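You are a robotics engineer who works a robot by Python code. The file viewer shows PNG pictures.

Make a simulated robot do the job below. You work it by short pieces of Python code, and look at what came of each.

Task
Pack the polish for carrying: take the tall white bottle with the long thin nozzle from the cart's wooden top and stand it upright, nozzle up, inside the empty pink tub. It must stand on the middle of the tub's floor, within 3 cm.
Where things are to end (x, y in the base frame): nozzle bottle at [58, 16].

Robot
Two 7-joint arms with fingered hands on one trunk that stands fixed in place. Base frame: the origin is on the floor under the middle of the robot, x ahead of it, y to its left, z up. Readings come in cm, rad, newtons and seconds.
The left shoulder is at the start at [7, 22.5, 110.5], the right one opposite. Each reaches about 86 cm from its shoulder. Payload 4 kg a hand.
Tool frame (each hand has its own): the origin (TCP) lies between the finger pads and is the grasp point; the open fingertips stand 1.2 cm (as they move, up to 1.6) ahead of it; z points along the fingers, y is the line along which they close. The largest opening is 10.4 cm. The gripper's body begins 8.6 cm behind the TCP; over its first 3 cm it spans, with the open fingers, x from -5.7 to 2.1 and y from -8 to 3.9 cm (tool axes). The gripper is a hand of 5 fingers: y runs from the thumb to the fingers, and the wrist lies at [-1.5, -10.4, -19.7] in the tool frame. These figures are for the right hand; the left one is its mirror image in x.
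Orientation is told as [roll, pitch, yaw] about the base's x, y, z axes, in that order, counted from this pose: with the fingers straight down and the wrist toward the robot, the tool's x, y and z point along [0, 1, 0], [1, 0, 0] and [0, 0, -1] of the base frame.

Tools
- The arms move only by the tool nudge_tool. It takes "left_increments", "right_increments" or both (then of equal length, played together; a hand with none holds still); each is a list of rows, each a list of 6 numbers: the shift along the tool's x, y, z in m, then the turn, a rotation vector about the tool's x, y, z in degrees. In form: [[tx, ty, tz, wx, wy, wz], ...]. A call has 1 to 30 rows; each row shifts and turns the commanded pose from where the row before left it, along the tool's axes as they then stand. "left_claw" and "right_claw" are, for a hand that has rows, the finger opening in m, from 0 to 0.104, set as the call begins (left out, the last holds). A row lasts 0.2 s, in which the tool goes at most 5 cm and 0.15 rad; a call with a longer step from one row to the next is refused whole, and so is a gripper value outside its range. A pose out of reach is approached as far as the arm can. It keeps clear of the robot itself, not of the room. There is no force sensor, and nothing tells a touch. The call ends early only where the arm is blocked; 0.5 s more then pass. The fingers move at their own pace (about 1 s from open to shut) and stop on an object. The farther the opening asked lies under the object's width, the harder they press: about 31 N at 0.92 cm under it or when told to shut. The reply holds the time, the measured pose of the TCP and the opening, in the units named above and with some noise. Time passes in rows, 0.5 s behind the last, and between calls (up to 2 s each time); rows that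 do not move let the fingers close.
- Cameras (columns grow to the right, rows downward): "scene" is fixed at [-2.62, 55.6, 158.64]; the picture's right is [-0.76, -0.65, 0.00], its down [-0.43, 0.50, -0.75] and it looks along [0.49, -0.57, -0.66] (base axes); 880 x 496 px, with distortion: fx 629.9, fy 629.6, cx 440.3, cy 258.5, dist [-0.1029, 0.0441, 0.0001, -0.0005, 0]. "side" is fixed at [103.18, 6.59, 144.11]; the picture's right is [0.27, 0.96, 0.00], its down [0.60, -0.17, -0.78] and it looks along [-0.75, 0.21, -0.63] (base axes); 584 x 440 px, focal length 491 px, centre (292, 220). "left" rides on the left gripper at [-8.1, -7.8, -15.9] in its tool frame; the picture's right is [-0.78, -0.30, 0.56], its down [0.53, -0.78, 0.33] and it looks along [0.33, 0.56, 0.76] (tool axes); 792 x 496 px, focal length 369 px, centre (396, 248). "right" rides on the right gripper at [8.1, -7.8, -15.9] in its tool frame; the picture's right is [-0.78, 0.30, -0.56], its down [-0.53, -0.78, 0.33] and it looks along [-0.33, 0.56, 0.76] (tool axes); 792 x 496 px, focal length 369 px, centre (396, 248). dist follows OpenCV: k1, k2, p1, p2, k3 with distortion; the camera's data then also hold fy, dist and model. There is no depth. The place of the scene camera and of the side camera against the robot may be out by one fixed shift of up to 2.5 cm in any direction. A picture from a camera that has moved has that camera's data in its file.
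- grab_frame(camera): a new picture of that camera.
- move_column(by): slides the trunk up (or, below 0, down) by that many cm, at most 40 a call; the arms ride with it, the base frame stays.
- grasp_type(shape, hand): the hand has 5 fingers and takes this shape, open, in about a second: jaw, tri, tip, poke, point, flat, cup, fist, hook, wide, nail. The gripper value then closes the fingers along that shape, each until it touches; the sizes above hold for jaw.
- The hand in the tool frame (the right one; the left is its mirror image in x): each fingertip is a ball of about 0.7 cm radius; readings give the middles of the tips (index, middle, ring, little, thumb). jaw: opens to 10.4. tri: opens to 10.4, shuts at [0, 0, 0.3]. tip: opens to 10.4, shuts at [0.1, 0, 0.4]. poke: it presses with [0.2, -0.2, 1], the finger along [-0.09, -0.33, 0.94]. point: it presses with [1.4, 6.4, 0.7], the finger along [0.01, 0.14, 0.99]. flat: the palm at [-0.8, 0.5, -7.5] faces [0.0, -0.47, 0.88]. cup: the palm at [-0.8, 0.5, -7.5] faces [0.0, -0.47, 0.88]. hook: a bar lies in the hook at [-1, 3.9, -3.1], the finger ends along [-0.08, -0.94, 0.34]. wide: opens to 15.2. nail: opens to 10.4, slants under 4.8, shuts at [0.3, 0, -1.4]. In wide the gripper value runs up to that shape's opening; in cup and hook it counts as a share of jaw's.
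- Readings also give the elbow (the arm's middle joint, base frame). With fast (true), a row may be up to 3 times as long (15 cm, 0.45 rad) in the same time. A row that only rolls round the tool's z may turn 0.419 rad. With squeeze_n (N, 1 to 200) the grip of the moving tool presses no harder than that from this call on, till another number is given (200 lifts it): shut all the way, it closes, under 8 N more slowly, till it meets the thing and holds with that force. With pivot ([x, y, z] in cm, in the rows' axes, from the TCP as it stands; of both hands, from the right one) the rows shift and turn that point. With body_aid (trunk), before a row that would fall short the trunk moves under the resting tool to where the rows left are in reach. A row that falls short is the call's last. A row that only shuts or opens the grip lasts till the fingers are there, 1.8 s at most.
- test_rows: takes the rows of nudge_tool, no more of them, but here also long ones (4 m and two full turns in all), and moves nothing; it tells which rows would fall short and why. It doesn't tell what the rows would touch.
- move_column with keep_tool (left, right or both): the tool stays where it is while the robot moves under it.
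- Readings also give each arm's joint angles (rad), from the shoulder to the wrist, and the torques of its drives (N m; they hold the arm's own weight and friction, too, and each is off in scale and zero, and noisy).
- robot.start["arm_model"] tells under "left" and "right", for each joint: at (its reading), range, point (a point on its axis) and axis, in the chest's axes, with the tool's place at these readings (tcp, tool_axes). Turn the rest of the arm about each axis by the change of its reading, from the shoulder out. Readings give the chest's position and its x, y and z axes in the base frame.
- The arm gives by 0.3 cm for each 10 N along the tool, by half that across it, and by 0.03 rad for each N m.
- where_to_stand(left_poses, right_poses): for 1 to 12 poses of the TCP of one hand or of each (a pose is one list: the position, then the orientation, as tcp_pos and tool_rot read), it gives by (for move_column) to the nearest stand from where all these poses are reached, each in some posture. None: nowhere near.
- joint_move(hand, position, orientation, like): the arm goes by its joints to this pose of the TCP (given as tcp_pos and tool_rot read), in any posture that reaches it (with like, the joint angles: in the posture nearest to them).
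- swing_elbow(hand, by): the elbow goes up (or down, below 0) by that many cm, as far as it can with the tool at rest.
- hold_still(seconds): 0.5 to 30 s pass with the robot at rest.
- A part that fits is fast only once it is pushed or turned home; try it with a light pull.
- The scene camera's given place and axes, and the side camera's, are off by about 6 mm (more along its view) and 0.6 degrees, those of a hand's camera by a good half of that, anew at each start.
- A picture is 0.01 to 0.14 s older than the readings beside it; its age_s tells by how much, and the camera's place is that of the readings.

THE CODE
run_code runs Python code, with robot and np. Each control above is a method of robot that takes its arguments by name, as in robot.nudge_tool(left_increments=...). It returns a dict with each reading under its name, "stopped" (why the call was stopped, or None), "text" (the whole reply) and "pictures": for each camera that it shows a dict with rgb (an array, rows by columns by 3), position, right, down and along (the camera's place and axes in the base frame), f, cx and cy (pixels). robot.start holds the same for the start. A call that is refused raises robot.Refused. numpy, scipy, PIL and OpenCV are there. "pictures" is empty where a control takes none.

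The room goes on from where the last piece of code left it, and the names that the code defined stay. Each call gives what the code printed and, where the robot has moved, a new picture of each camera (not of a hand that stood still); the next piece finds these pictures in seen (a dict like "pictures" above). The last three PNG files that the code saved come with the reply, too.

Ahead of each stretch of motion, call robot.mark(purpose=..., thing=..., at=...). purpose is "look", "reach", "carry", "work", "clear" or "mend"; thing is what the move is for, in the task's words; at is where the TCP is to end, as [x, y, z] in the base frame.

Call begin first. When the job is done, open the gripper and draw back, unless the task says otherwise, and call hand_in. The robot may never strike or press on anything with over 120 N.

Request:
begin()

```text
The code runs in /workdir/runs/start0.
clock: 0.0
left_tcp_pos: [41.04, 45.22, 107.2]
left_tool_rot: [0.0, 0.001, -0.002]
left_width: 10.35
left_shape: jaw
left_fingertips: [[-0.63, 5.77, 0.35], [1.16, 5.88, 0.43], [2.78, 5.98, -0.01], [4.37, 5.68, -1.89], [-0.06, -5.95, 0.21]]
left_joint angles: [0.117, 1.396, 0.604, 2.016, 1.464, -1.696, 0.344]
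left_joint torques: [8.14, 11.93, 8.3, -1.87, -0.25, 0.81, 0.07]
left_elbow: [9.36, 55.41, 106.02]
right_tcp_pos: [49.39, 1.79, 115.73]
right_tool_rot: [-0.001, -0.001, -0.002]
right_width: 10.38
right_shape: jaw
right_fingertips: [[0.6, 5.79, 0.25], [-1.05, 5.94, 0.35], [-2.78, 5.96, 0.03], [-4.29, 5.77, -1.9], [0.01, -5.94, 0.2]]
right_joint angles: [2.039, 0.257, -1.332, 1.644, -1.731, 1.775, -1.789]
right_joint torques: [16.17, 1.91, 6.7, -1.54, -0.8, -0.09, 0.12]
right_elbow: [35.63, -29.23, 125.52]
trunk travel left (down, up): [-60.0, 34.0]
chest position: [0.07, 0.03, 110.52]
chest axes: [[1.0, -0.0002, -0.0002], [0.0002, 1.0, -0.0002], [0.0002, 0.0002, 1.0]]
at 0 s; pictures: scene, right, left, side
```

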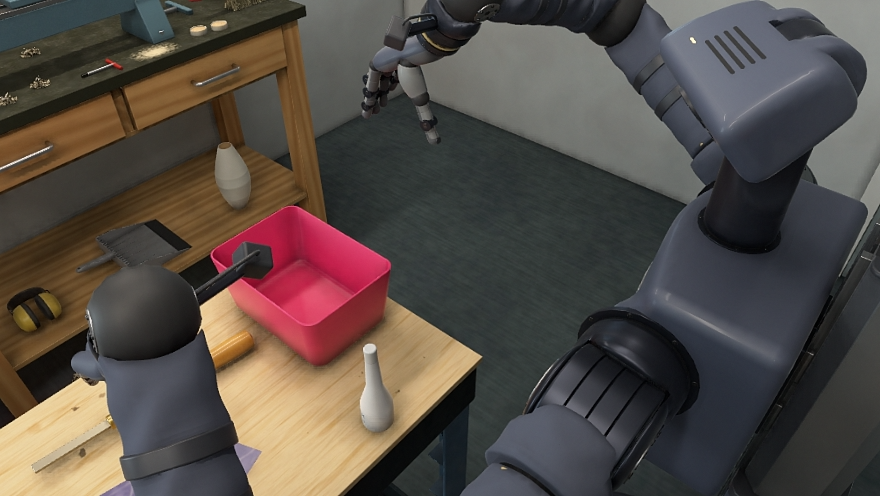

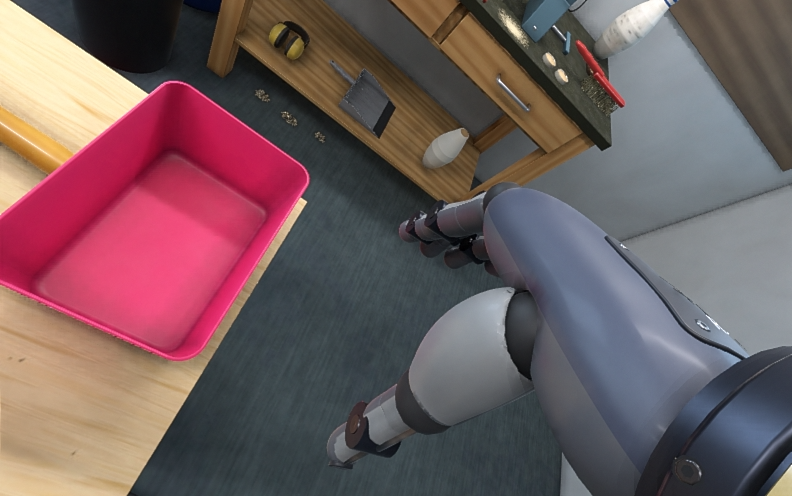

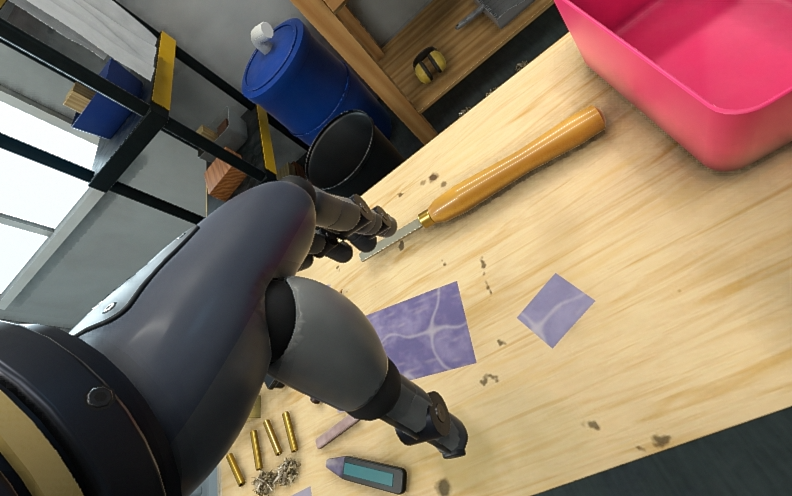

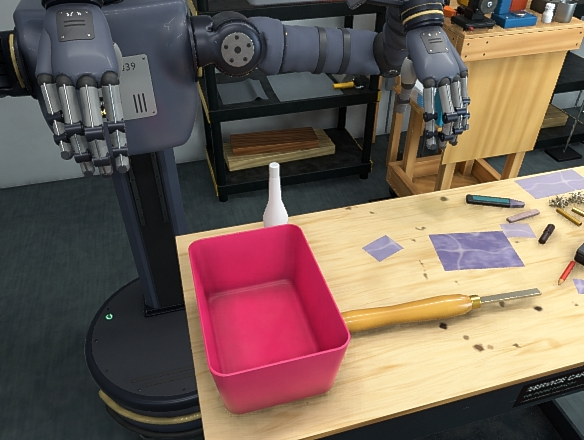

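```python
import cv2, json
from PIL import Image
S=robot.start
P=S['pictures']
for k,v in P.items():
    print(k,{a:(b if a!='rgb' else b.shape) for a,b in v.items()})
print(S['arm_model'])
def crop(img,box,sc,name):
    im=Image.fromarray(img).crop(box); im=im.resize((im.width*sc,im.height*sc),Image.BICUBIC); im.save(name)
crop(P['scene']['rgb'],(320,320,440,450),8,'a.png')
crop(P['side']['rgb'],(230,140,330,260),8,'b.png')
crop(P['scene']['rgb'],(190,190,410,380),5,'c.png')
```

```text
scene {'position': array([ -2.62,  55.6 , 158.64]), 'right': array([-0.7606, -0.6492,  0.    ]), 'down': array([-0.4305,  0.5044, -0.7485]), 'along': array([ 0.4859, -0.5693, -0.6632]), 'f': 629.9, 'cx': 440.3, 'cy': 258.5, 'fy': 629.6, 'dist': array([-1.029e-01,  4.410e-02,  1.000e-04, -5.000e-04,  0.000e+00]), 'model': 'radial', 'age_s': 0.057, 'rgb': (496, 880, 3)}
right {'position': array([ 41.73,   9.88, 131.38]), 'right': array([ 0.2955, -0.7766,  0.5564]), 'down': array([-0.7774, -0.5339, -0.3325]), 'along': array([ 0.5554, -0.3343, -0.7615]), 'f': 369.3, 'cx': 396.0, 'cy': 248.0, 'age_s': 0.041, 'rgb': (496, 792, 3)}
left {'position': array([ 33.18,  37.11, 122.96]), 'right': array([-0.2969, -0.7756, -0.557 ]), 'down': array([-0.776 ,  0.5359, -0.3327]), 'along': array([ 0.5566,  0.3334, -0.7609]), 'f': 369.3, 'cx': 396.0, 'cy': 248.0, 'age_s': 0.029, 'rgb': (496, 792, 3)}
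side {'position': array([103.18,   6.59, 144.11]), 'right': array([0.2691, 0.9631, 0.    ]), 'down': array([ 0.6044, -0.1689, -0.7786]), 'along': array([-0.7498,  0.2095, -0.6276]), 'f': 490.7, 'cx': 292.0, 'cy': 220.0, 'age_s': 0.095, 'rgb': (440, 584, 3)}
{'left': {'at': [0.11606, 1.39591, 0.60458, 2.0162, 1.46398, -1.69629, 0.34383], 'range': [[-1.15192, 2.96706], [-0.40143, 2.56563], [-2.56563, 2.56563], [0.03491, 2.51327], [-2.86234, 2.86234], [-2.00713, 2.00713], [-3.00197, 3.00197]], 'point': [[6.98, 15.48, 0.01], [6.98, 22.48, 0.01], [7.18, 32.23, -1.7], [9.15, 55.17, -4.38], [16.49, 53.71, 2.44], [30.61, 46.65, 16.39], [33.93, 46.64, 12.0]], 'axis': [[0.0, -1.0, -0.0002], [0.9933, 0.0, 0.116], [-0.0202, -0.9848, 0.1727], [0.6585, -0.1431, -0.7389], [-0.6702, 0.3351, -0.6622], [-0.2702, -0.9412, -0.2029], [-0.6019, 0.0006, 0.7986]], 'slides': [False, False, False, False, False, False, False], 'tcp': [41.06, 45.14, -3.33], 'tool_axes': [[0.001, 1.0, 0.0], [1.0, -0.001, 0.0001], [0.0001, 0.0, -1.0]]}, 'right': {'at': [2.03872, 0.25674, -1.33169, 1.64462, -1.73137, 1.7743, -1.78931], 'range': [[-1.15192, 2.96706], [-0.40143, 2.56563], [-2.56563, 2.56563], [0.03491, 2.51327], [-2.86234, 2.86234], [-2.00713, 2.00713], [-3.00197, 3.00197]], 'point': [[6.98, -15.52, 0.0], [6.98, -22.52, 0.0], [15.53, -25.04, 4.32], [35.7, -29.02, 15.05], [37.92, -19.91, 18.84], [38.96, 0.24, 24.95], [42.27, 0.24, 20.56]], 'axis': [[0.0, -1.0, -0.0002], [0.4511, 0.0002, -0.8925], [0.8632, -0.254, 0.4363], [-0.492, -0.2293, 0.8399], [0.0493, 0.9558, 0.2898], [-0.7794, 0.2183, -0.5873], [0.6017, -0.0002, -0.7987]], 'slides': [False, False, False, False, False, False, False], 'tcp': [49.41, 1.74, 5.22], 'tool_axes': [[0.0013, 1.0, 0.0007], [1.0, -0.0013, -0.0001], [-0.0001, 0.0007, -1.0]]}}
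at 0 s; pictures: a.png, b.png, c.png
```

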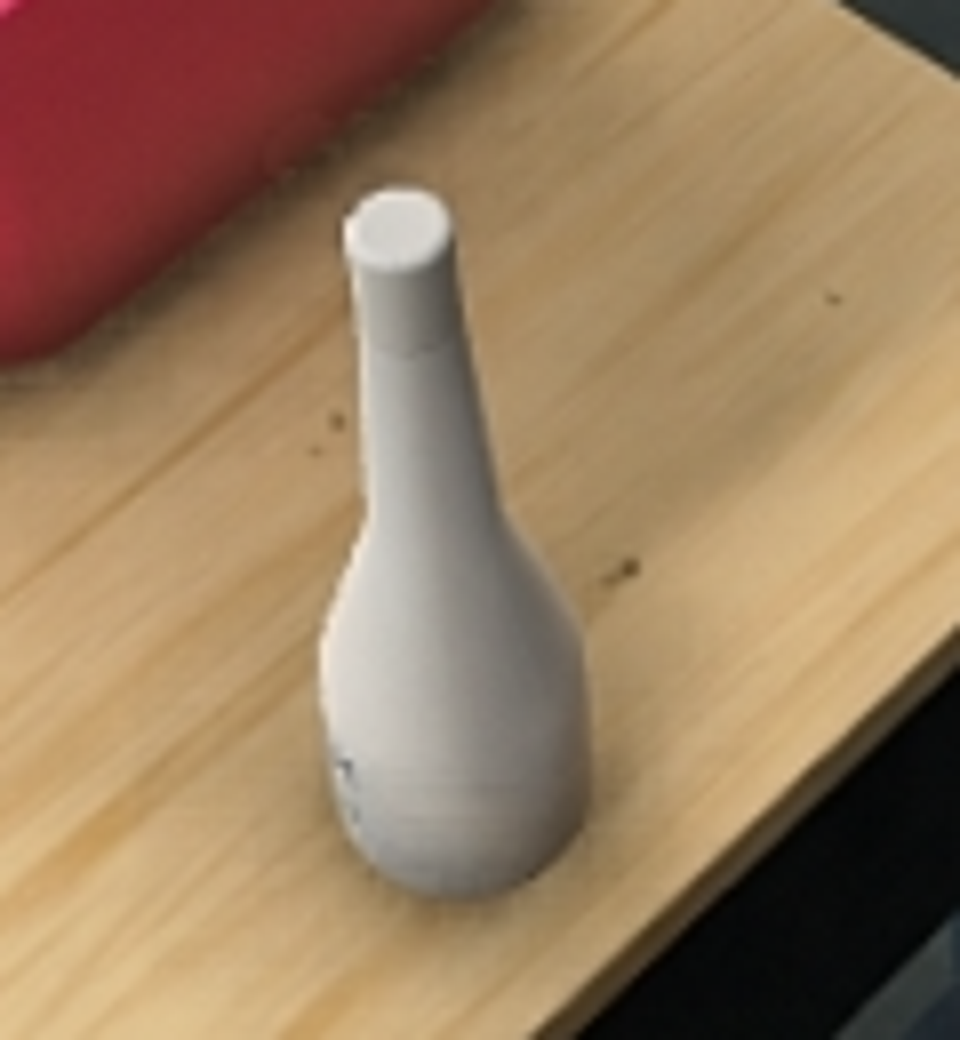

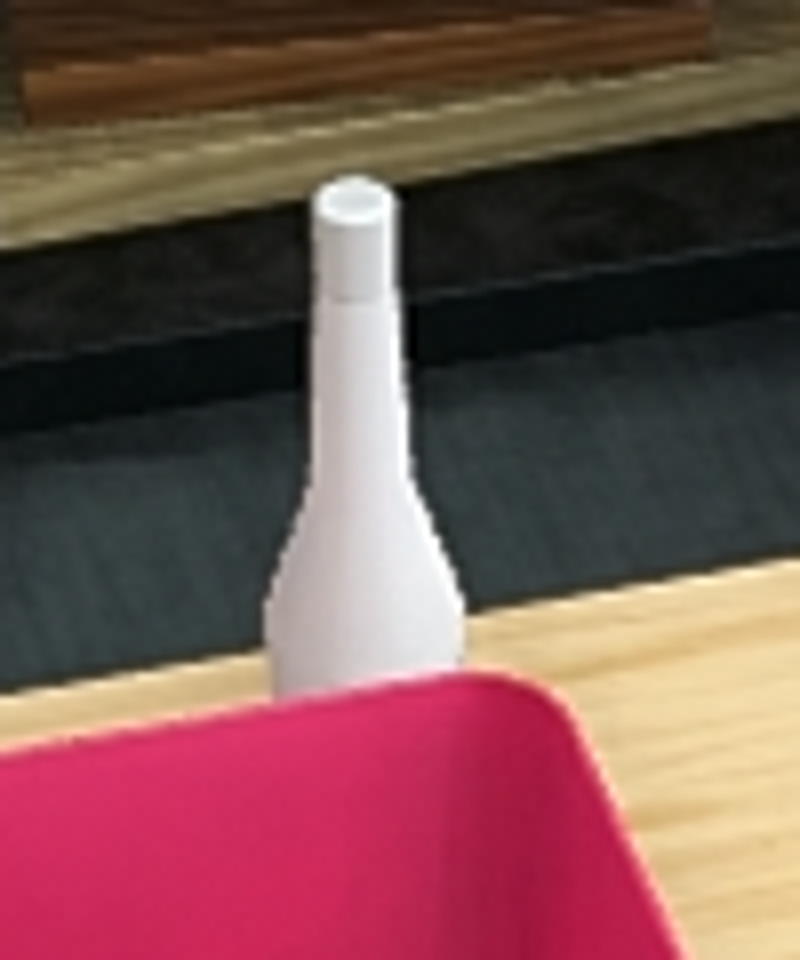

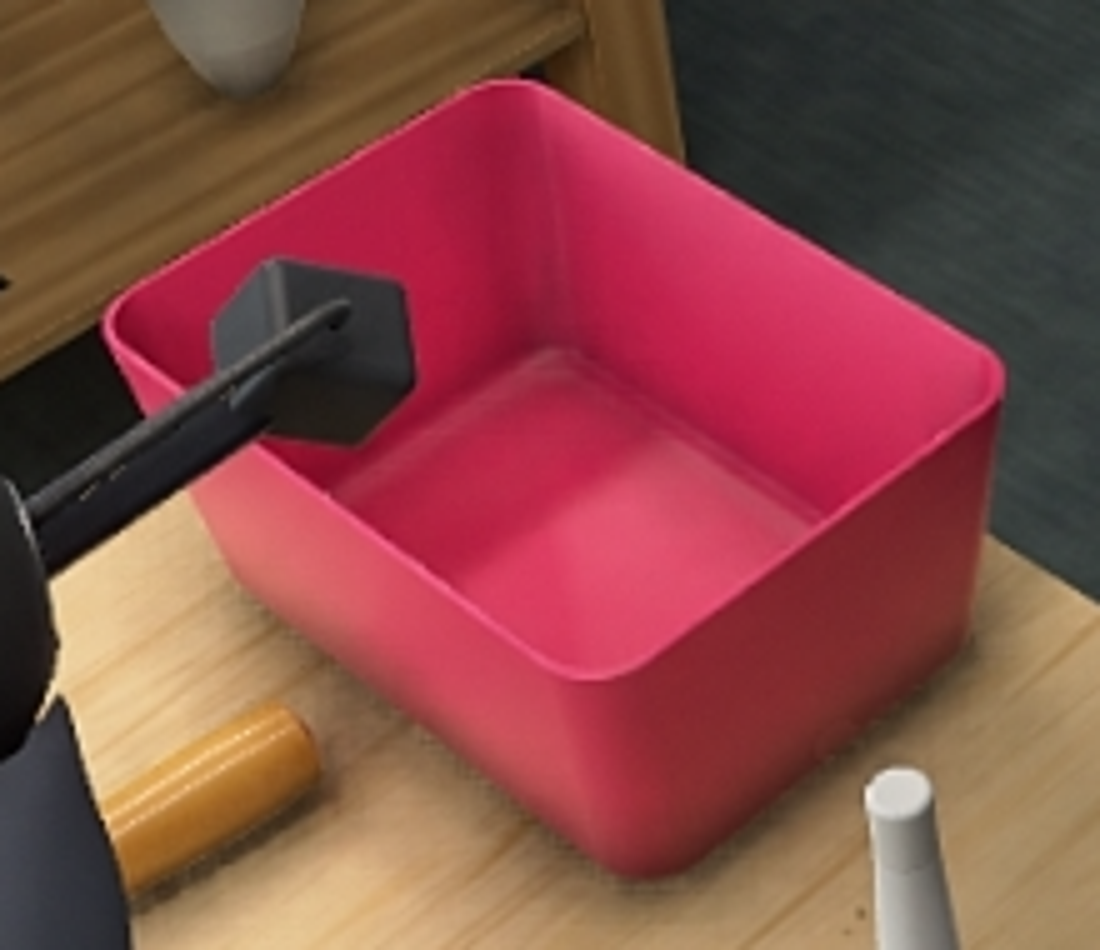

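```python
def ray(c,u,v):
    if 'dist' in c and c['dist'] is not None:
        K=np.array([[c['f'],0,c['cx']],[0,c.get('fy',c['f']),c['cy']],[0,0,1]])
        x,y=cv2.undistortPoints(np.array([[[u,v]]],float),K,np.array(c['dist']))[0,0]
    else:
        x,y=(u-c['cx'])/c['f'],(v-c['cy'])/c['f']
    d=x*np.array(c['right'])+y*np.array(c['down'])+np.array(c['along'])
    return np.array(c['position'],float),d/np.linalg.norm(d)
def proj(c,p):
    p=np.atleast_2d(np.array(p,float))-c['position']
    q=np.stack([p@c['right'],p@c['down'],p@c['along']],1)
    K=np.array([[c['f'],0,c['cx']],[0,c.get('fy',c['f']),c['cy']],[0,0,1]])
    d=np.array(c['dist']) if 'dist' in c else np.zeros(5)
    return cv2.projectPoints(q,np.zeros(3),np.zeros(3),K,d)[0][:,0]
def tri(obs):
    A=np.zeros((3,3));b=np.zeros(3);R=[]
    for c,u,v in obs:
        o,d=ray(c,u,v);M=np.eye(3)-np.outer(d,d);A+=M;b+=M@o;R.append((o,M))
    p=np.linalg.solve(A,b)
    return p.round(2),[round(float(np.linalg.norm(M@(p-o))),2) for o,M in R]
def onz(c,u,v,z):
    o,d=ray(c,u,v);return (o+d*(z-o[2])/d[2]).round(2)
sc,sd,L,Rr=P['scene'],P['side'],P['left'],P['right']
print('cap',tri([(sc,320+399/8,320+229/8),(sd,230+356/8,140+200/8)]))
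crop(sd['rgb'],(165,200,375,430),5,'a.png')
crop(Rr['rgb'],(0,60,330,390),3,'b.png')
crop(L['rgb'],(400,0,792,360),3,'c.png')
```

```text
cap (array([ 36.03,  22.83, 100.  ]), [0.49, 0.49])
at 0 s; pictures: a.png, b.png, c.png
```

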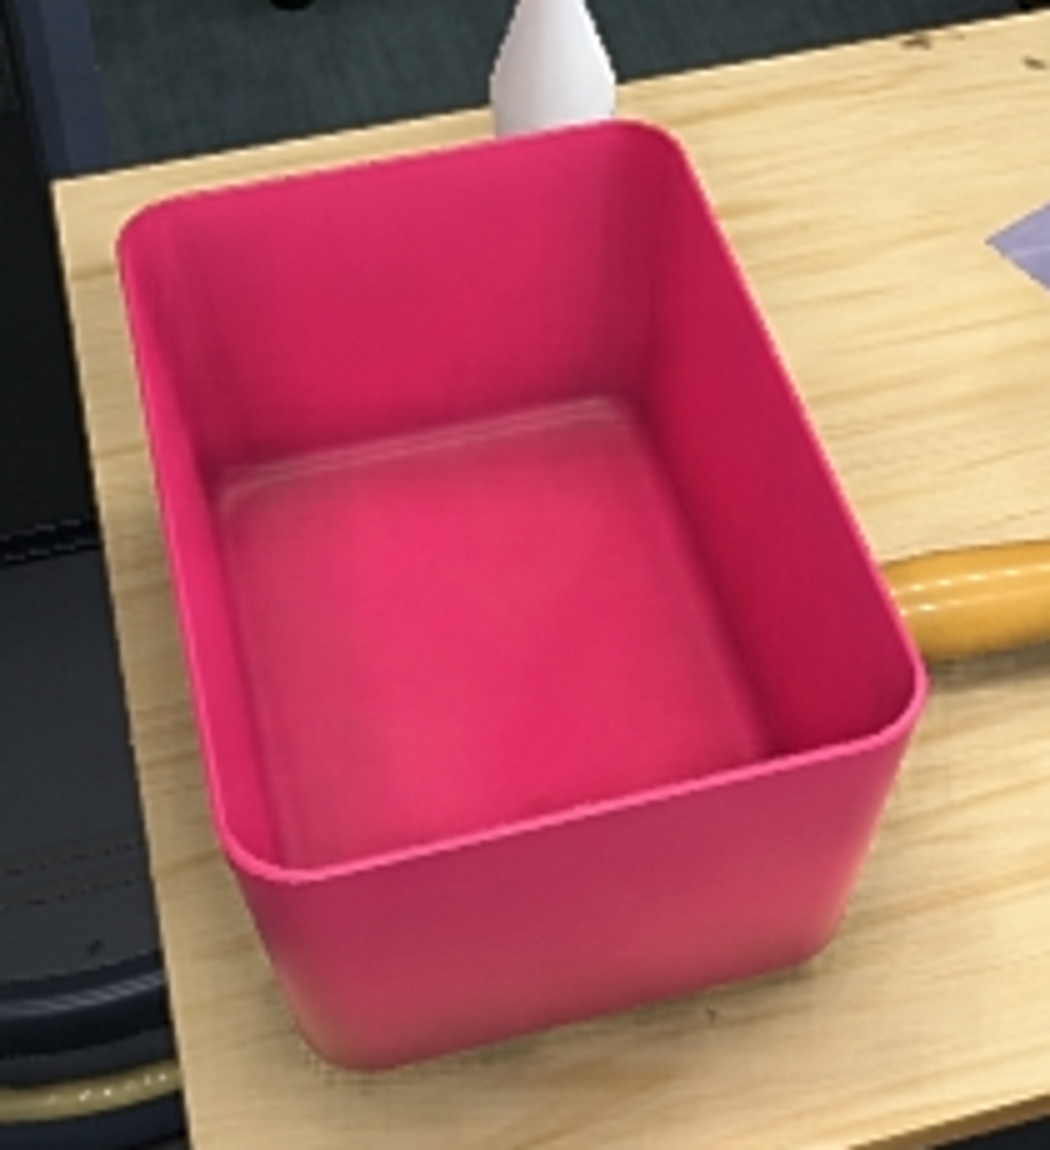

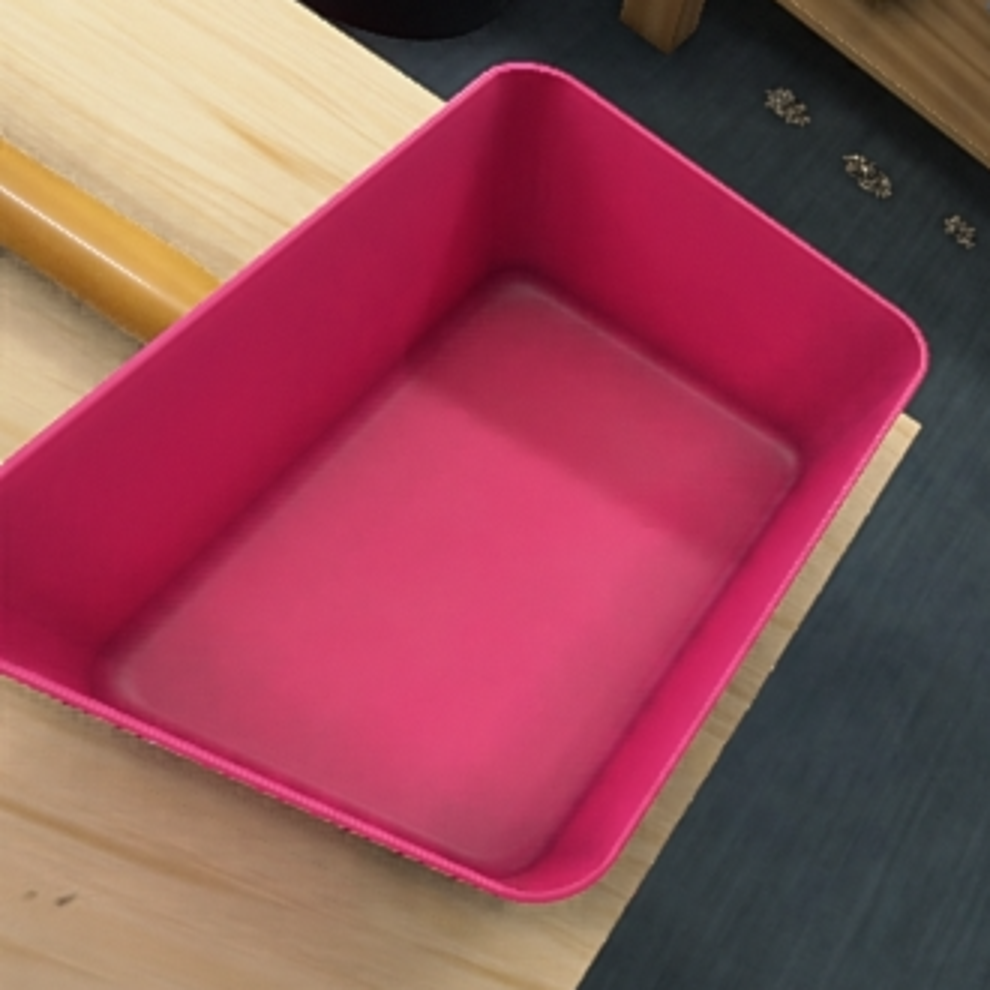

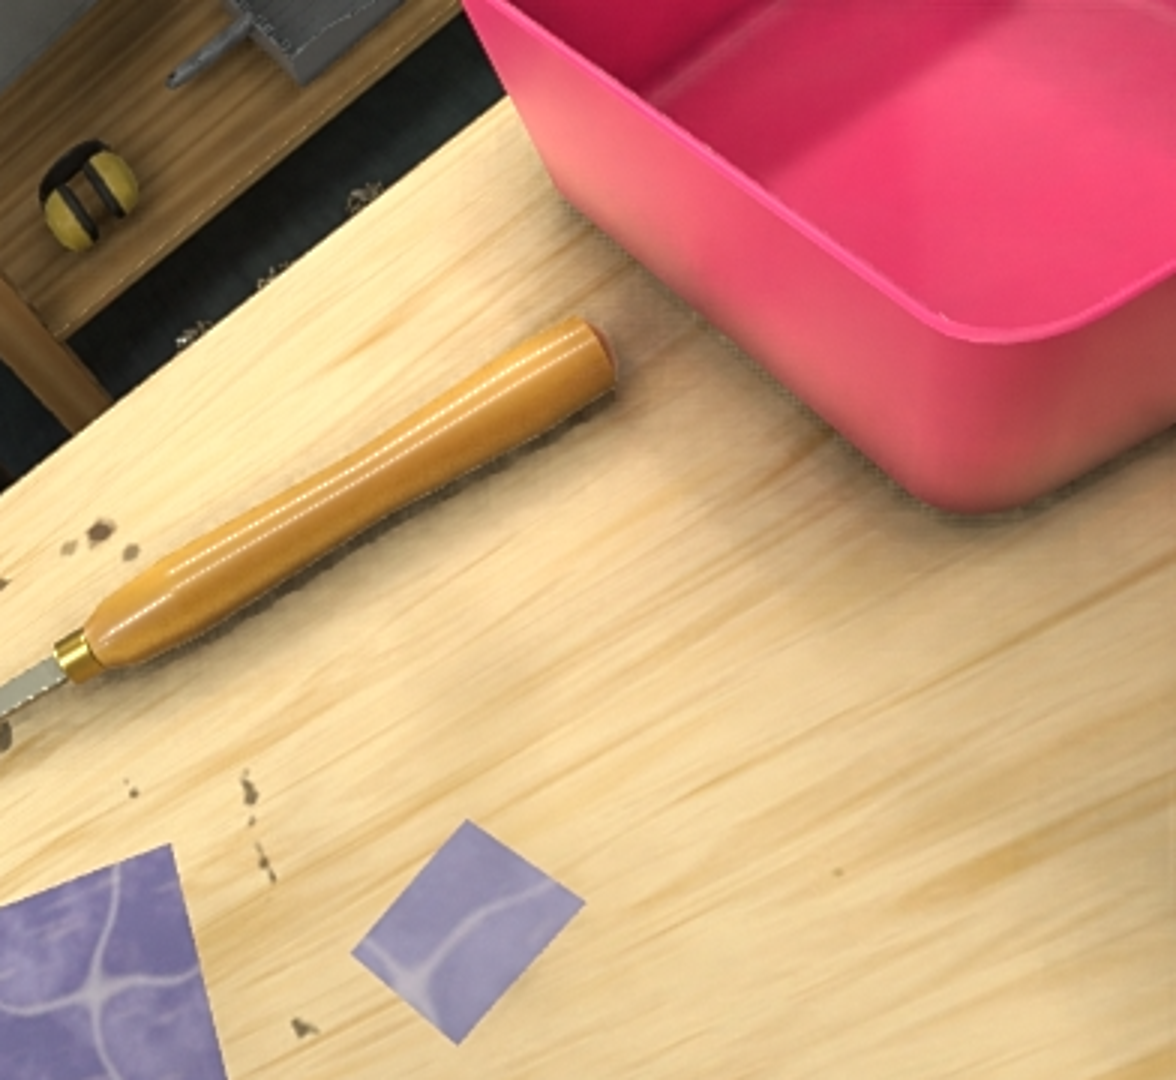

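```python
crop(sd['rgb'],(340,190,560,360),6,'a.png')
crop(sc['rgb'],(0,330,500,496),3,'b.png')
crop(L['rgb'],(300,150,700,470),3,'c.png')
```

```text
at 0 s; pictures: a.png, b.png, c.png
```

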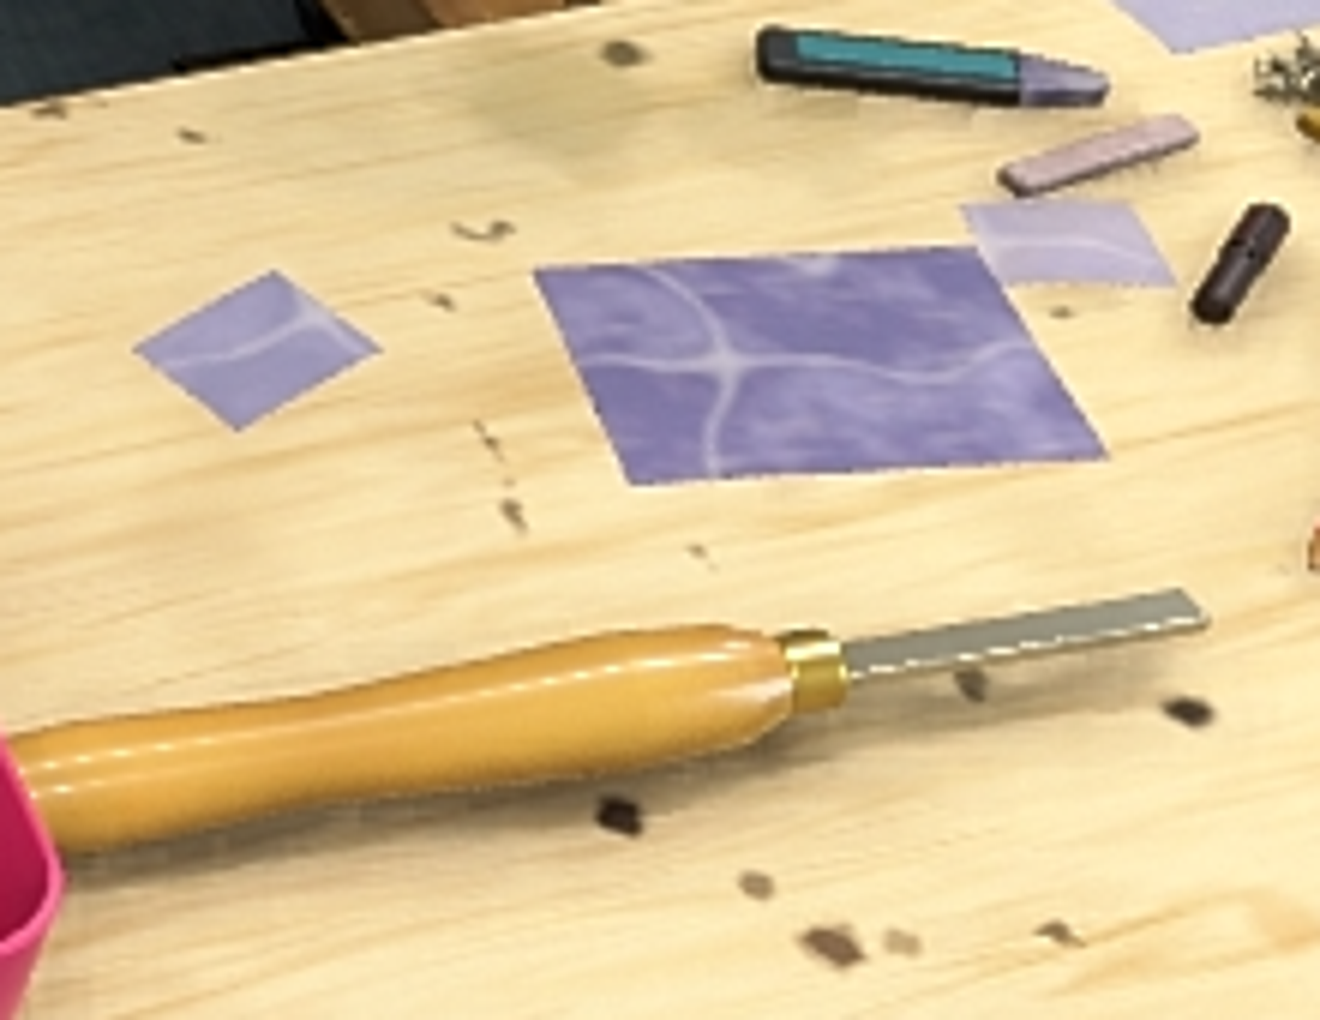

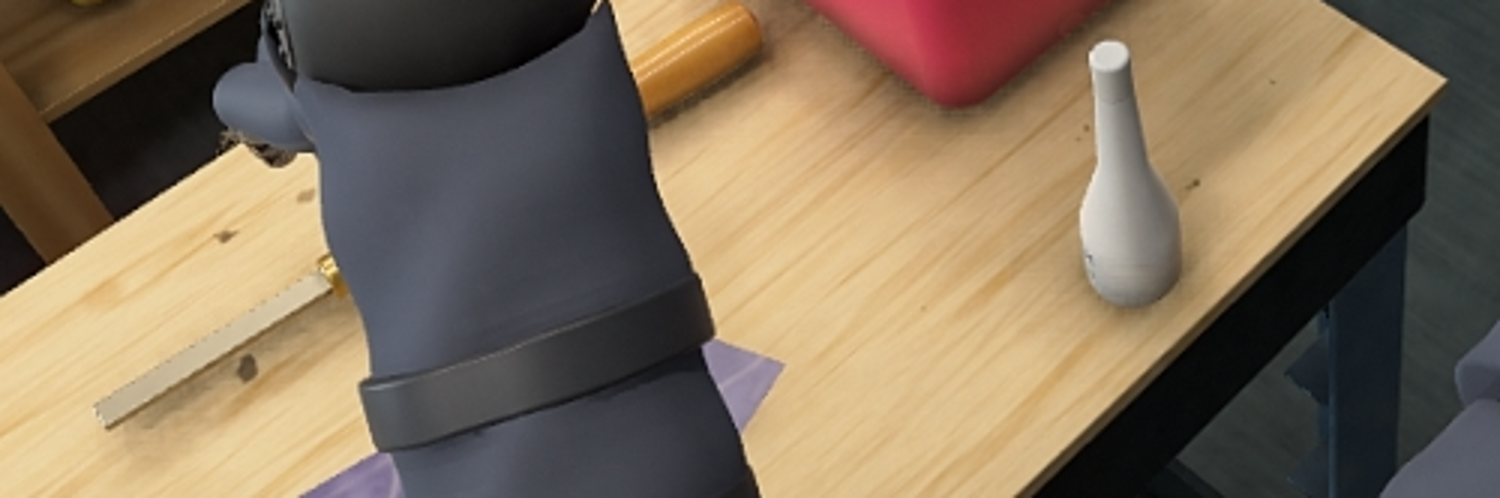

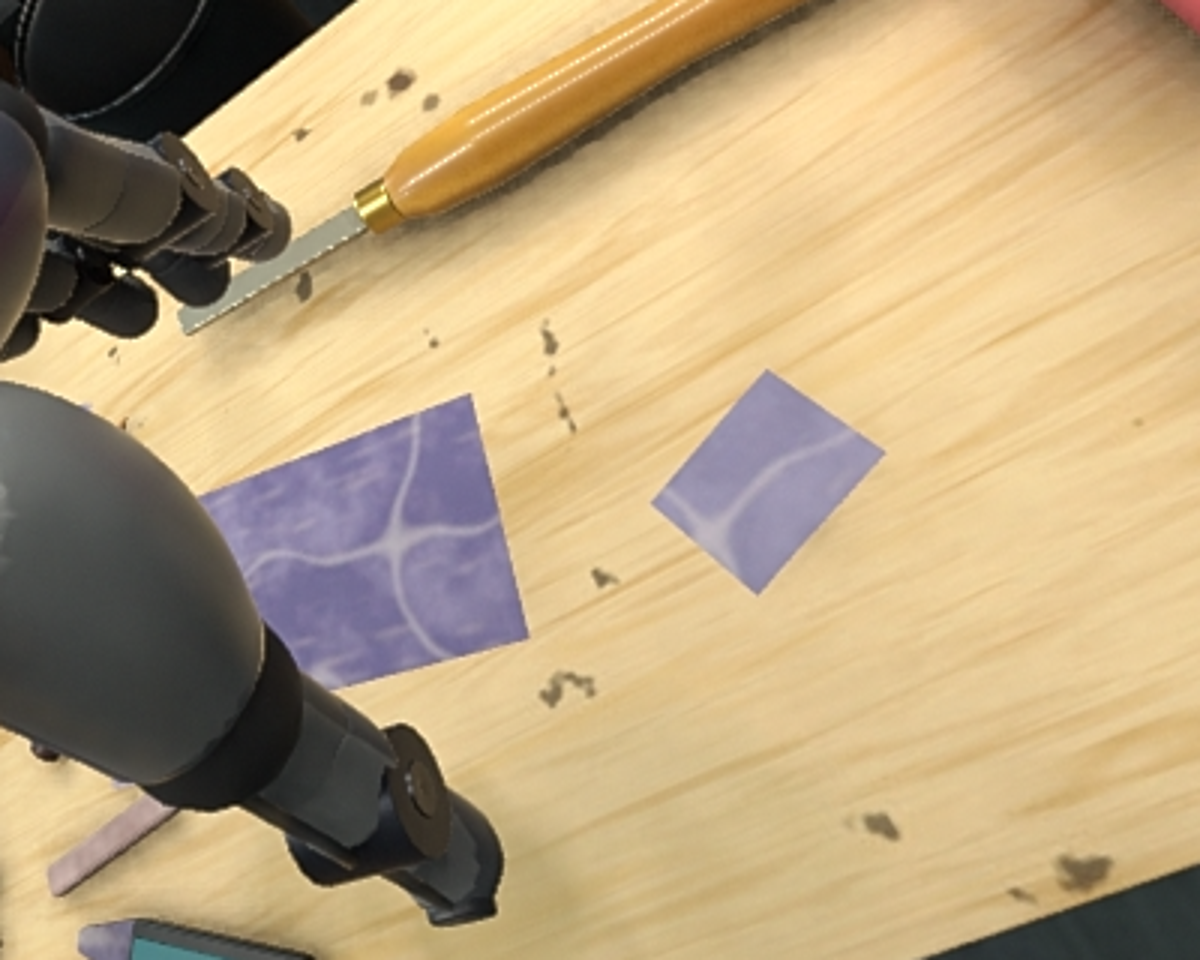

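```python
from scipy.optimize import least_squares
from scipy.spatial.transform import Rotation as Ro
def s6(x,y):return (340+x/6,190+y/6)
def l3(x,y):return (300+x/3,150+y/3)
def c3(x,y):return (x/3,330+y/3)
def r3(x,y):return (x/3,60+y/3)
flat=[
 dict(side=s6(132,349),left=l3(886,453),scene=c3(785,364)),
 dict(side=s6(275,268),left=l3(758,596)),
 dict(side=s6(384,350),left=l3(651,503)),
 dict(side=s6(238,433),left=l3(768,369)),
 dict(side=s6(533,270),left=l3(529,638)),
 dict(side=s6(630,486),left=l3(471,393)),
 dict(side=s6(833,945),left=l3(400,81)),
 dict(side=s6(1056,932),left=l3(301,134),scene=c3(226,236)),
 dict(side=s6(971,683),left=l3(304,287),scene=c3(247,368)),
 dict(side=s6(191,135),left=l3(881,826)),
 dict(side=s6(620,52),left=(444,487)),
 dict(left=l3(1138,422),scene=c3(923,309)),
 dict(side=(165+52/5,200+183/5),scene=c3(1447,80)),
 dict(scene=(320+337/8,320+421/8),right=r3(67,901)),
 dict(scene=(320+316/8,320+451/8),right=r3(31,897)),
]
free=[dict(scene=(320+399/8,320+229/8),side=(230+356/8,140+200/8)),
      dict(scene=c3(103,428),side=s6(1183,590),left=l3(189,334))]
# rim points (outer top edge centre line)
def c5(x,y):return (190+x/5,190+y/5)
def s5(x,y):return (165+x/5,200+y/5)
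rim=dict(scene=[c5(*p) for p in [(300,182),(400,125),(200,242),(510,82),(650,155),(800,244),(930,320),(1000,375),(900,470),(750,583),(600,674),(500,620),(400,541),(330,487),(108,320)]],
 side=[s5(*p) for p in [(120,250),(200,196),(400,160),(620,122),(740,270),(830,465),(922,690),(800,762),(600,808),(400,855),(290,877),(205,740),(165,520),(135,340)]],
 right=[r3(*p) for p in [(520,66),(400,141),(200,306),(50,430),(650,143),(800,246),(925,355),(850,492),(750,650),(650,808),(540,897),(400,848),(200,758),(50,690)]],
 left=[(400+x/3,y/3) for x,y in [(550,42),(700,152),(850,265),(1000,337),(1120,295)]])
names=['scene','side','left','right']
def cams(x):
    out={}
    sh=x[24:27]
    for i,n in enumerate(names):
        c=dict(P[n]);r=Ro.from_rotvec(x[6*i+3:6*i+6])
        c['position']=np.array(c['position'])+x[6*i:6*i+3]+(sh if i<2 else 0)
        for a in('right','down','along'):c[a]=r.apply(np.array(c[a],float))
        out[n]=c
    return out
def onz_(c,u,v,z):
    o,d=ray(c,u,v);return o+d*(z-o[2])/d[2]
def sdf(p,t):
    cx,cy,a,hx,hy,r=t
    q=np.array([[np.cos(a),np.sin(a)],[-np.sin(a),np.cos(a)]])@(p[:2]-[cx,cy])
    q=np.abs(q)-[hx-r,hy-r]
    return np.linalg.norm(np.maximum(q,0))+min(q.max(),0)-r
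def res(x):
    C=cams(x);r=[]
    for i in range(4):
        k=1 if i<2 else .6
        r+=list(x[6*i:6*i+3]/(.4*k))+list(x[6*i+3:6*i+6]/(.007*k))
    r+=list(x[24:27]/1.3)
    z=x[27];zr=x[28];t=x[29:35];j=35
    for f in flat:
        p=[x[j],x[j+1],z];j+=2
        for n,uv in f.items():r+=list((proj(C[n],p)[0]-uv)/.6)
    for f in free[:1]:
        p=x[j:j+3];j+=3
        for n,uv in f.items():r+=list((proj(C[n],p)[0]-uv)/.6)
    for n,pts in rim.items():
        for uv in pts:r.append(sdf(onz_(C[n],*uv,zr),t)/.12)
    return np.array(r)
x0=np.r_[np.zeros(27),84,97,58,16,0,13,10,2]
for f in flat:
    n=list(f)[0];x0=np.r_[x0,onz_(P[n],*f[n],84)[:2]]
x0=np.r_[x0,36,22.8,100]
o=least_squares(res,x0,loss='soft_l1')
x=o.x;np.set_printoptions(suppress=True,precision=3,linewidth=160)
print(o.cost,len(o.fun));print(x[:24].reshape(4,6),x[24:27]);print('z top',x[27],'rim',x[28],'tub',x[29:35],'cap',x[-3:])
cov=np.linalg.inv(o.jac.T@o.jac);sdv=np.sqrt(np.diag(cov));print(sdv[24:35],sdv[-3:])
print(o.fun.round(1))
C=cams(x);X=x.copy()
print(x[35:-3].reshape(-1,2))
```

```text
18.640818398174424 145
[[ 0.034 -0.065  0.055 -0.005  0.002 -0.007]
 [-0.096  0.123 -0.119 -0.     0.003 -0.003]
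 [-0.046  0.098  0.041  0.002 -0.001  0.   ]
 [ 0.069 -0.124 -0.019 -0.004 -0.001  0.001]] [-0.718  0.635 -0.72 ]
z top 84.60532772323012 rim 95.67988268886809 tub [57.963 15.716 -0.    11.918  8.442  2.061] cap [35.014 23.351 99.501]
[0.386 0.44  0.465 0.307 0.257 0.231 0.256 0.005 0.071 0.059 0.149] [0.227 0.266 0.26 ]
[ 0.1 -0.2  0.1 -0.7  0.4 -1.  -0.2  0.3 -0.3 -0.   0.4 -0.4 -0.2  0.4  0.2  0.6 -0.2  0.1  0.3 -0.5 -0.1 -0.9 -0.1  0.3 -0.6  0.5 -0.6  0.  -0.  -0.3 -0.2
  0.7  0.3  0.1  0.6  0.1  0.2 -0.1 -0.1 -0.1 -0.  -0.1 -0.  -0.1  0.  -0.3 -0.4 -0.2 -0.1 -0.  -0.  -0.  -0.  -0.2  0.5 -0.   0.4 -0.2 -0.1  0.1  0.1 -0.3
 -0.3 -0.2 -1.  -0.1 -0.4 -0.2 -0.2  0.4  0.1  0.2  0.   0.8  0.4  0.4  0.1 -0.3  0.2  0.5 -0.5 -0.3  0.2 -0.1  0.4 -0.5 -0.2 -0.   0.3 -0.5  0.1  0.1  0.3
  0.2 -0.1  0.3  0.1  1.6  0.9  1.3 -1.  -1.5 -1.4 -1.   0.4  0.2  0.5  0.2 -1.7 -2.8 -3.3 -0.3  0.1 -0.4 -0.3 -0.1  0.5  0.3 -0.2  0.2 -0.2 -0.5 -0.1  0.2
  0.5  0.1  0.2  0.7  0.4  0.2 -1.8 -0.7  0.6  0.7  0.6  0.5 -0.2  0.3  0.1 -0.1  0.1  0.2  0.6  0.2 -0.8]
[[43.059 37.02 ]
 [40.899 42.615]
 [45.125 44.195]
 [47.247 38.57 ]
 [42.974 50.225]
 [52.255 48.335]
 [67.628 45.088]
 [68.708 50.514]
 [61.149 53.299]
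 [33.96  42.826]
 [33.734 58.521]
 [40.658 31.068]
 [30.791  5.251]
 [42.454 19.041]
 [42.227 19.805]]
at 0 s; pictures: none, as the robot has not moved
```

```python
B=np.array([35.01,23.35])
def prof(c,u,v):
    o,d=ray(c,u,v)
    t=((B-o[:2])@d[:2])/(d[:2]@d[:2]);p=o+t*d
    n=np.array([-d[1],d[0]]);n/=np.linalg.norm(n)
    return round(p[2],1),round((p[:2]-B)@n,2)
for a,b in [((345,235),(455,225)),((360,350),(470,335)),((368,510),(500,500)),((320,670),(585,640)),((335,790),(592,770))]:
    print('scene',prof(C['scene'],320+a[0]/8,320+a[1]/8),prof(C['scene'],320+b[0]/8,320+b[1]/8))
for a,b in [((313,205),(399,205)),((314,300),(402,300)),((310,480),(413,478)),((265,615),(466,610))]:
    print('side',prof(C['side'],230+a[0]/8,140+a[1]/8),prof(C['side'],230+b[0]/8,140+b[1]/8))
print('base front',onz(C['scene'],320+470/8,320+900/8,84.6))
R0=np.array([[0,1,0],[1,0,0],[0,0,-1.]]).T
def Rof(rpy):return Ro.from_euler('xyz',rpy).as_matrix()@R0
def rows_from(p0,Ra,poses):
    out=[];p=np.array(p0,float);R=Ra
    for q,Q in poses:
        out.append([float(v) for v in list(R.T@(np.array(q)-p)/100)+list(np.degrees(Ro.from_matrix(R.T@Q).as_rotvec()))]);p=np.array(q,float);R=Q
    return out
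p0=np.array(S['left_tcp_pos']);Ra=Rof(S['left_tool_rot'])
for yaw in (0,-20,-35,-50,-65):
    Q=Rof([0,0,np.radians(yaw)]);Q2=Rof([0,0,np.radians(yaw/2)])
    poses=[([35,23.35,104],Q),([35,23.35,96],Q),([35,23.35,111],Q),([58,16,111],Q2),([58,16,96.3],Q2),([58,16,110],Q2)]
    r=robot.test_rows(left_increments=rows_from(p0,Ra,poses))
    print(yaw,r['text'])
```

```text
scene (np.float64(99.5), np.float64(0.83)) (np.float64(99.4), np.float64(-0.83))
scene (np.float64(96.8), np.float64(0.82)) (np.float64(96.8), np.float64(-0.89))
scene (np.float64(92.8), np.float64(1.0)) (np.float64(92.6), np.float64(-1.12))
scene (np.float64(88.8), np.float64(2.1)) (np.float64(88.7), np.float64(-2.3))
scene (np.float64(85.3), np.float64(2.13)) (np.float64(84.9), np.float64(-2.25))
side (np.float64(99.4), np.float64(0.92)) (np.float64(99.4), np.float64(-0.86))
side (np.float64(97.1), np.float64(0.97)) (np.float64(97.0), np.float64(-0.88))
side (np.float64(92.4), np.float64(1.2)) (np.float64(92.3), np.float64(-1.05))
side (np.float64(88.7), np.float64(2.32)) (np.float64(88.7), np.float64(-2.19))
base front [33.43 24.79 84.6 ]
0 left hand would fall short: row 1, 2, 3 (row 1: joint 4 at its end (1 is at the shoulder); short by 3.2 cm and 0.0 rad; another posture of the arm reaches the last pose; with body_aid the robot looks for a place from which the rows are in reach)
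left fingertips at the last pose, as now bent (base frame): [[63.9, 15.4, 109.7], [64.0, 17.1, 109.6], [64.1, 18.8, 110.0], [63.8, 20.3, 111.9], [52.2, 15.9, 109.8]]
-20 left hand would fall short: row 2, 3 (row 2: joint 4 at its end (1 is at the shoulder); short by 8.1 cm and 0.0 rad; another posture of the arm reaches the last pose; with body_aid the robot looks for a place from which the rows are in reach)
left fingertips at the last pose, as now bent (base frame): [[63.7, 14.4, 109.7], [64.1, 16.0, 109.6], [64.5, 17.7, 110.0], [64.4, 19.2, 111.9], [52.3, 17.0, 109.8]]
-35 left hand would fall short: row 2 (row 2: joint 4 at its end (1 is at the shoulder); short by 3.8 cm and 0.0 rad; another posture of the arm reaches the last pose; with body_aid the robot looks for a place from which the rows are in reach)
left fingertips at the last pose, as now bent (base frame): [[63.4, 13.6, 109.7], [64.0, 15.2, 109.6], [64.6, 16.8, 110.0], [64.8, 18.3, 111.9], [52.4, 17.7, 109.8]]
-50 every row is in reach
left fingertips at the last pose, as now bent (base frame): [[63.1, 13.0, 109.7], [63.9, 14.5, 109.6], [64.7, 16.0, 110.0], [65.0, 17.5, 111.9], [52.7, 18.4, 109.8]]
-65 every row is in reach
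left fingertips at the last pose, as now bent (base frame): [[62.6, 12.3, 109.7], [63.6, 13.7, 109.6], [64.6, 15.1, 110.0], [65.2, 16.5, 111.9], [53.1, 19.1, 109.8]]
at 0 s; pictures: scene, side
```

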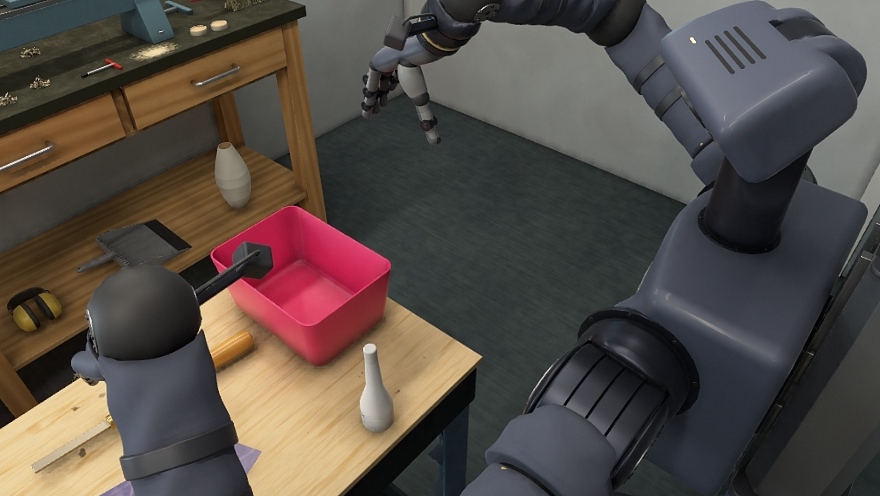

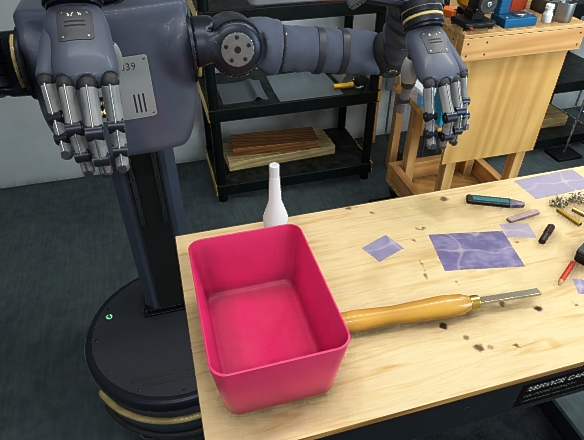

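```python
from scipy.spatial.transform import Slerp
def ease(n):
    t=np.arange(1,n+1)/n;return 3*t**2-2*t**3
def line(pa,Ra,pb,Rb,n):
    sl=Slerp([0,1],Ro.from_matrix([Ra,Rb]));pa=np.array(pa,float);pb=np.array(pb,float)
    return [(pa+(pb-pa)*s,sl(min(s,1)).as_matrix()) for s in ease(n)]
Q=Rof([0,0,np.radians(-65)])
# neck sits between index and middle tips: tool x=+0.15 for the left hand
G=np.r_[B,0]-Q@np.array([0.15,0.05,0])
hover=np.array([G[0],G[1],103.5])
rows=rows_from(p0,Ra,line(p0,Ra,hover,Q,13))
t=robot.test_rows(left_increments=rows);print(t['text'])
if 'every row is in reach' in t['text']:
    robot.mark(purpose='reach',thing='nozzle bottle',at=[float(G[0]),float(G[1]),95.8])
    r=robot.nudge_tool(left_increments=rows,left_claw=0.06);print(r['text'])
    cmd=(hover,Q)
```

```text
every row is in reach
left fingertips at the last pose, as now bent (base frame): [[36.8, 17.7, 103.2], [38.4, 18.4, 103.1], [40.0, 19.0, 103.5], [41.2, 19.9, 105.4], [32.4, 28.6, 103.2]]
clock: 3.1
left_tcp_pos: [35.02, 23.11, 103.49]
left_tool_rot: [0.004, -0.001, -1.129]
left_width: 6.1
left_shape: jaw
left_fingertips: [[-0.54, 3.75, 0.48], [1.1, 3.8, 0.36], [2.73, 3.78, 0.01], [4.15, 3.92, -1.08], [0.01, -3.78, 0.34]]
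left_joint angles: [-0.021, 1.838, 0.382, 2.299, 2.232, -1.04, -0.384]
left_joint torques: [7.95, 8.72, 7.54, -4.28, 0.35, 0.67, 0.11]
left_elbow: [8.97, 54.48, 119.97]
right_tcp_pos: [49.4, 1.83, 115.72]
right_tool_rot: [-0.001, -0.001, -0.002]
right_width: 10.38
right_shape: jaw
right_fingertips: [[0.6, 5.79, 0.25], [-1.05, 5.94, 0.35], [-2.78, 5.96, 0.03], [-4.29, 5.77, -1.9], [0.01, -5.94, 0.2]]
right_joint angles: [2.039, 0.257, -1.332, 1.644, -1.731, 1.773, -1.789]
right_joint torques: [15.42, 1.83, 6.73, -1.28, -0.81, -0.12, 0.14]
right_elbow: [35.63, -29.23, 125.52]
left joints allow a turn about the tool's z of: [3.142, -0.698]
trunk travel left (down, up): [-60.0, 34.0]
chest position: [0.05, 0.05, 110.52]
chest axes: [[1.0, 0.0, 0.0], [0.0, 1.0, -0.0004], [0.0, 0.0004, 1.0]]
at 3 s; pictures: scene, left, side
```

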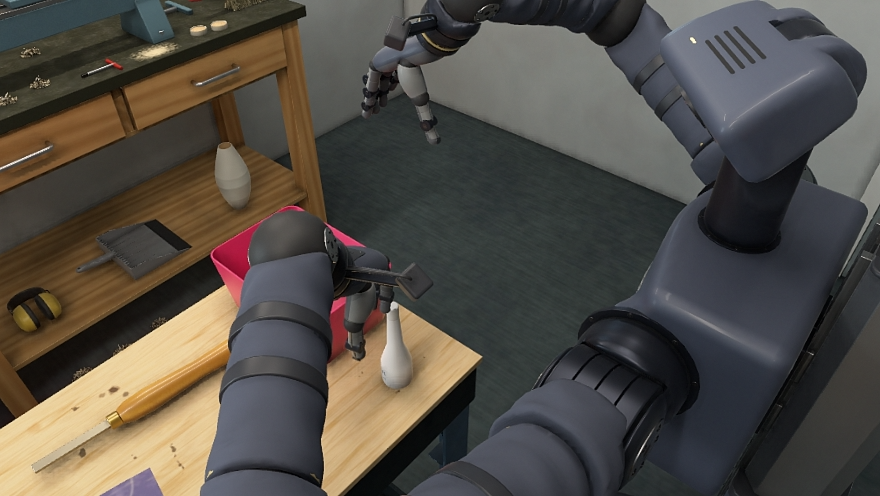

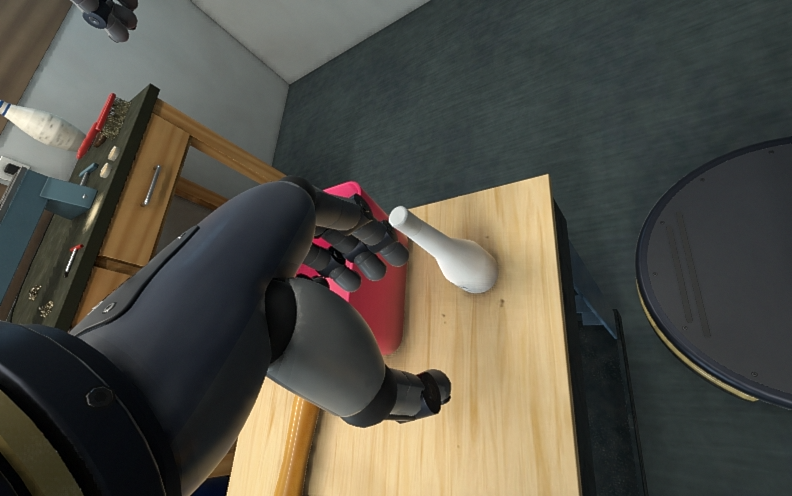

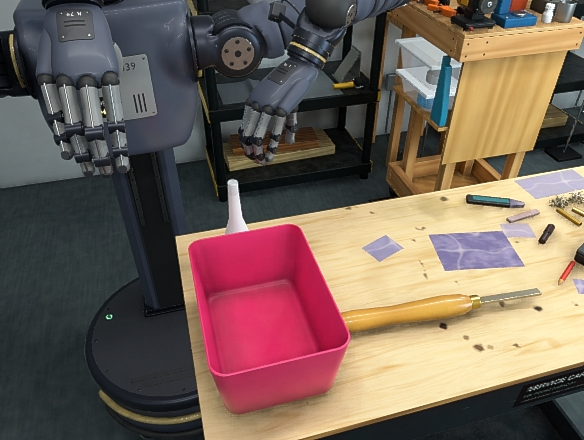

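```python
A=dict(seen)
g=robot.grab_frame(camera='side');print(g['text'])
g2=robot.grab_frame(camera='left')
g3=robot.grab_frame(camera='scene')
N={'side':g['pictures']['side'],'left':g2['pictures']['left'],'scene':g3['pictures']['scene']}
for k in N:
    d=np.abs(cv2.GaussianBlur(N[k]['rgb'].astype(float),(0,0),1.5)-cv2.GaussianBlur(A[k]['rgb'].astype(float),(0,0),1.5)).max(2);print(k,d.max(),(d>25).sum())
crop(N['scene']['rgb'],(330,280,450,410),8,'a.png')
crop(N['side']['rgb'],(200,130,310,250),8,'b.png')
crop(N['left']['rgb'],(350,160,570,340),5,'c.png')
print({a:b for a,b in N['left'].items() if a!='rgb'})
```

```text
taken
side 1.6636208000574086 0
left 23.790631860697886 0
scene 1.9186672605912563 0
{'position': array([ 24.24,  27.04, 119.12]), 'right': array([-0.827, -0.063, -0.558]), 'down': array([ 0.152,  0.931, -0.331]), 'along': array([ 0.541, -0.359, -0.761]), 'f': 369.3, 'cx': 396.0, 'cy': 248.0, 'age_s': 0.034}
at 3 s; pictures: a.png, b.png, c.png
```

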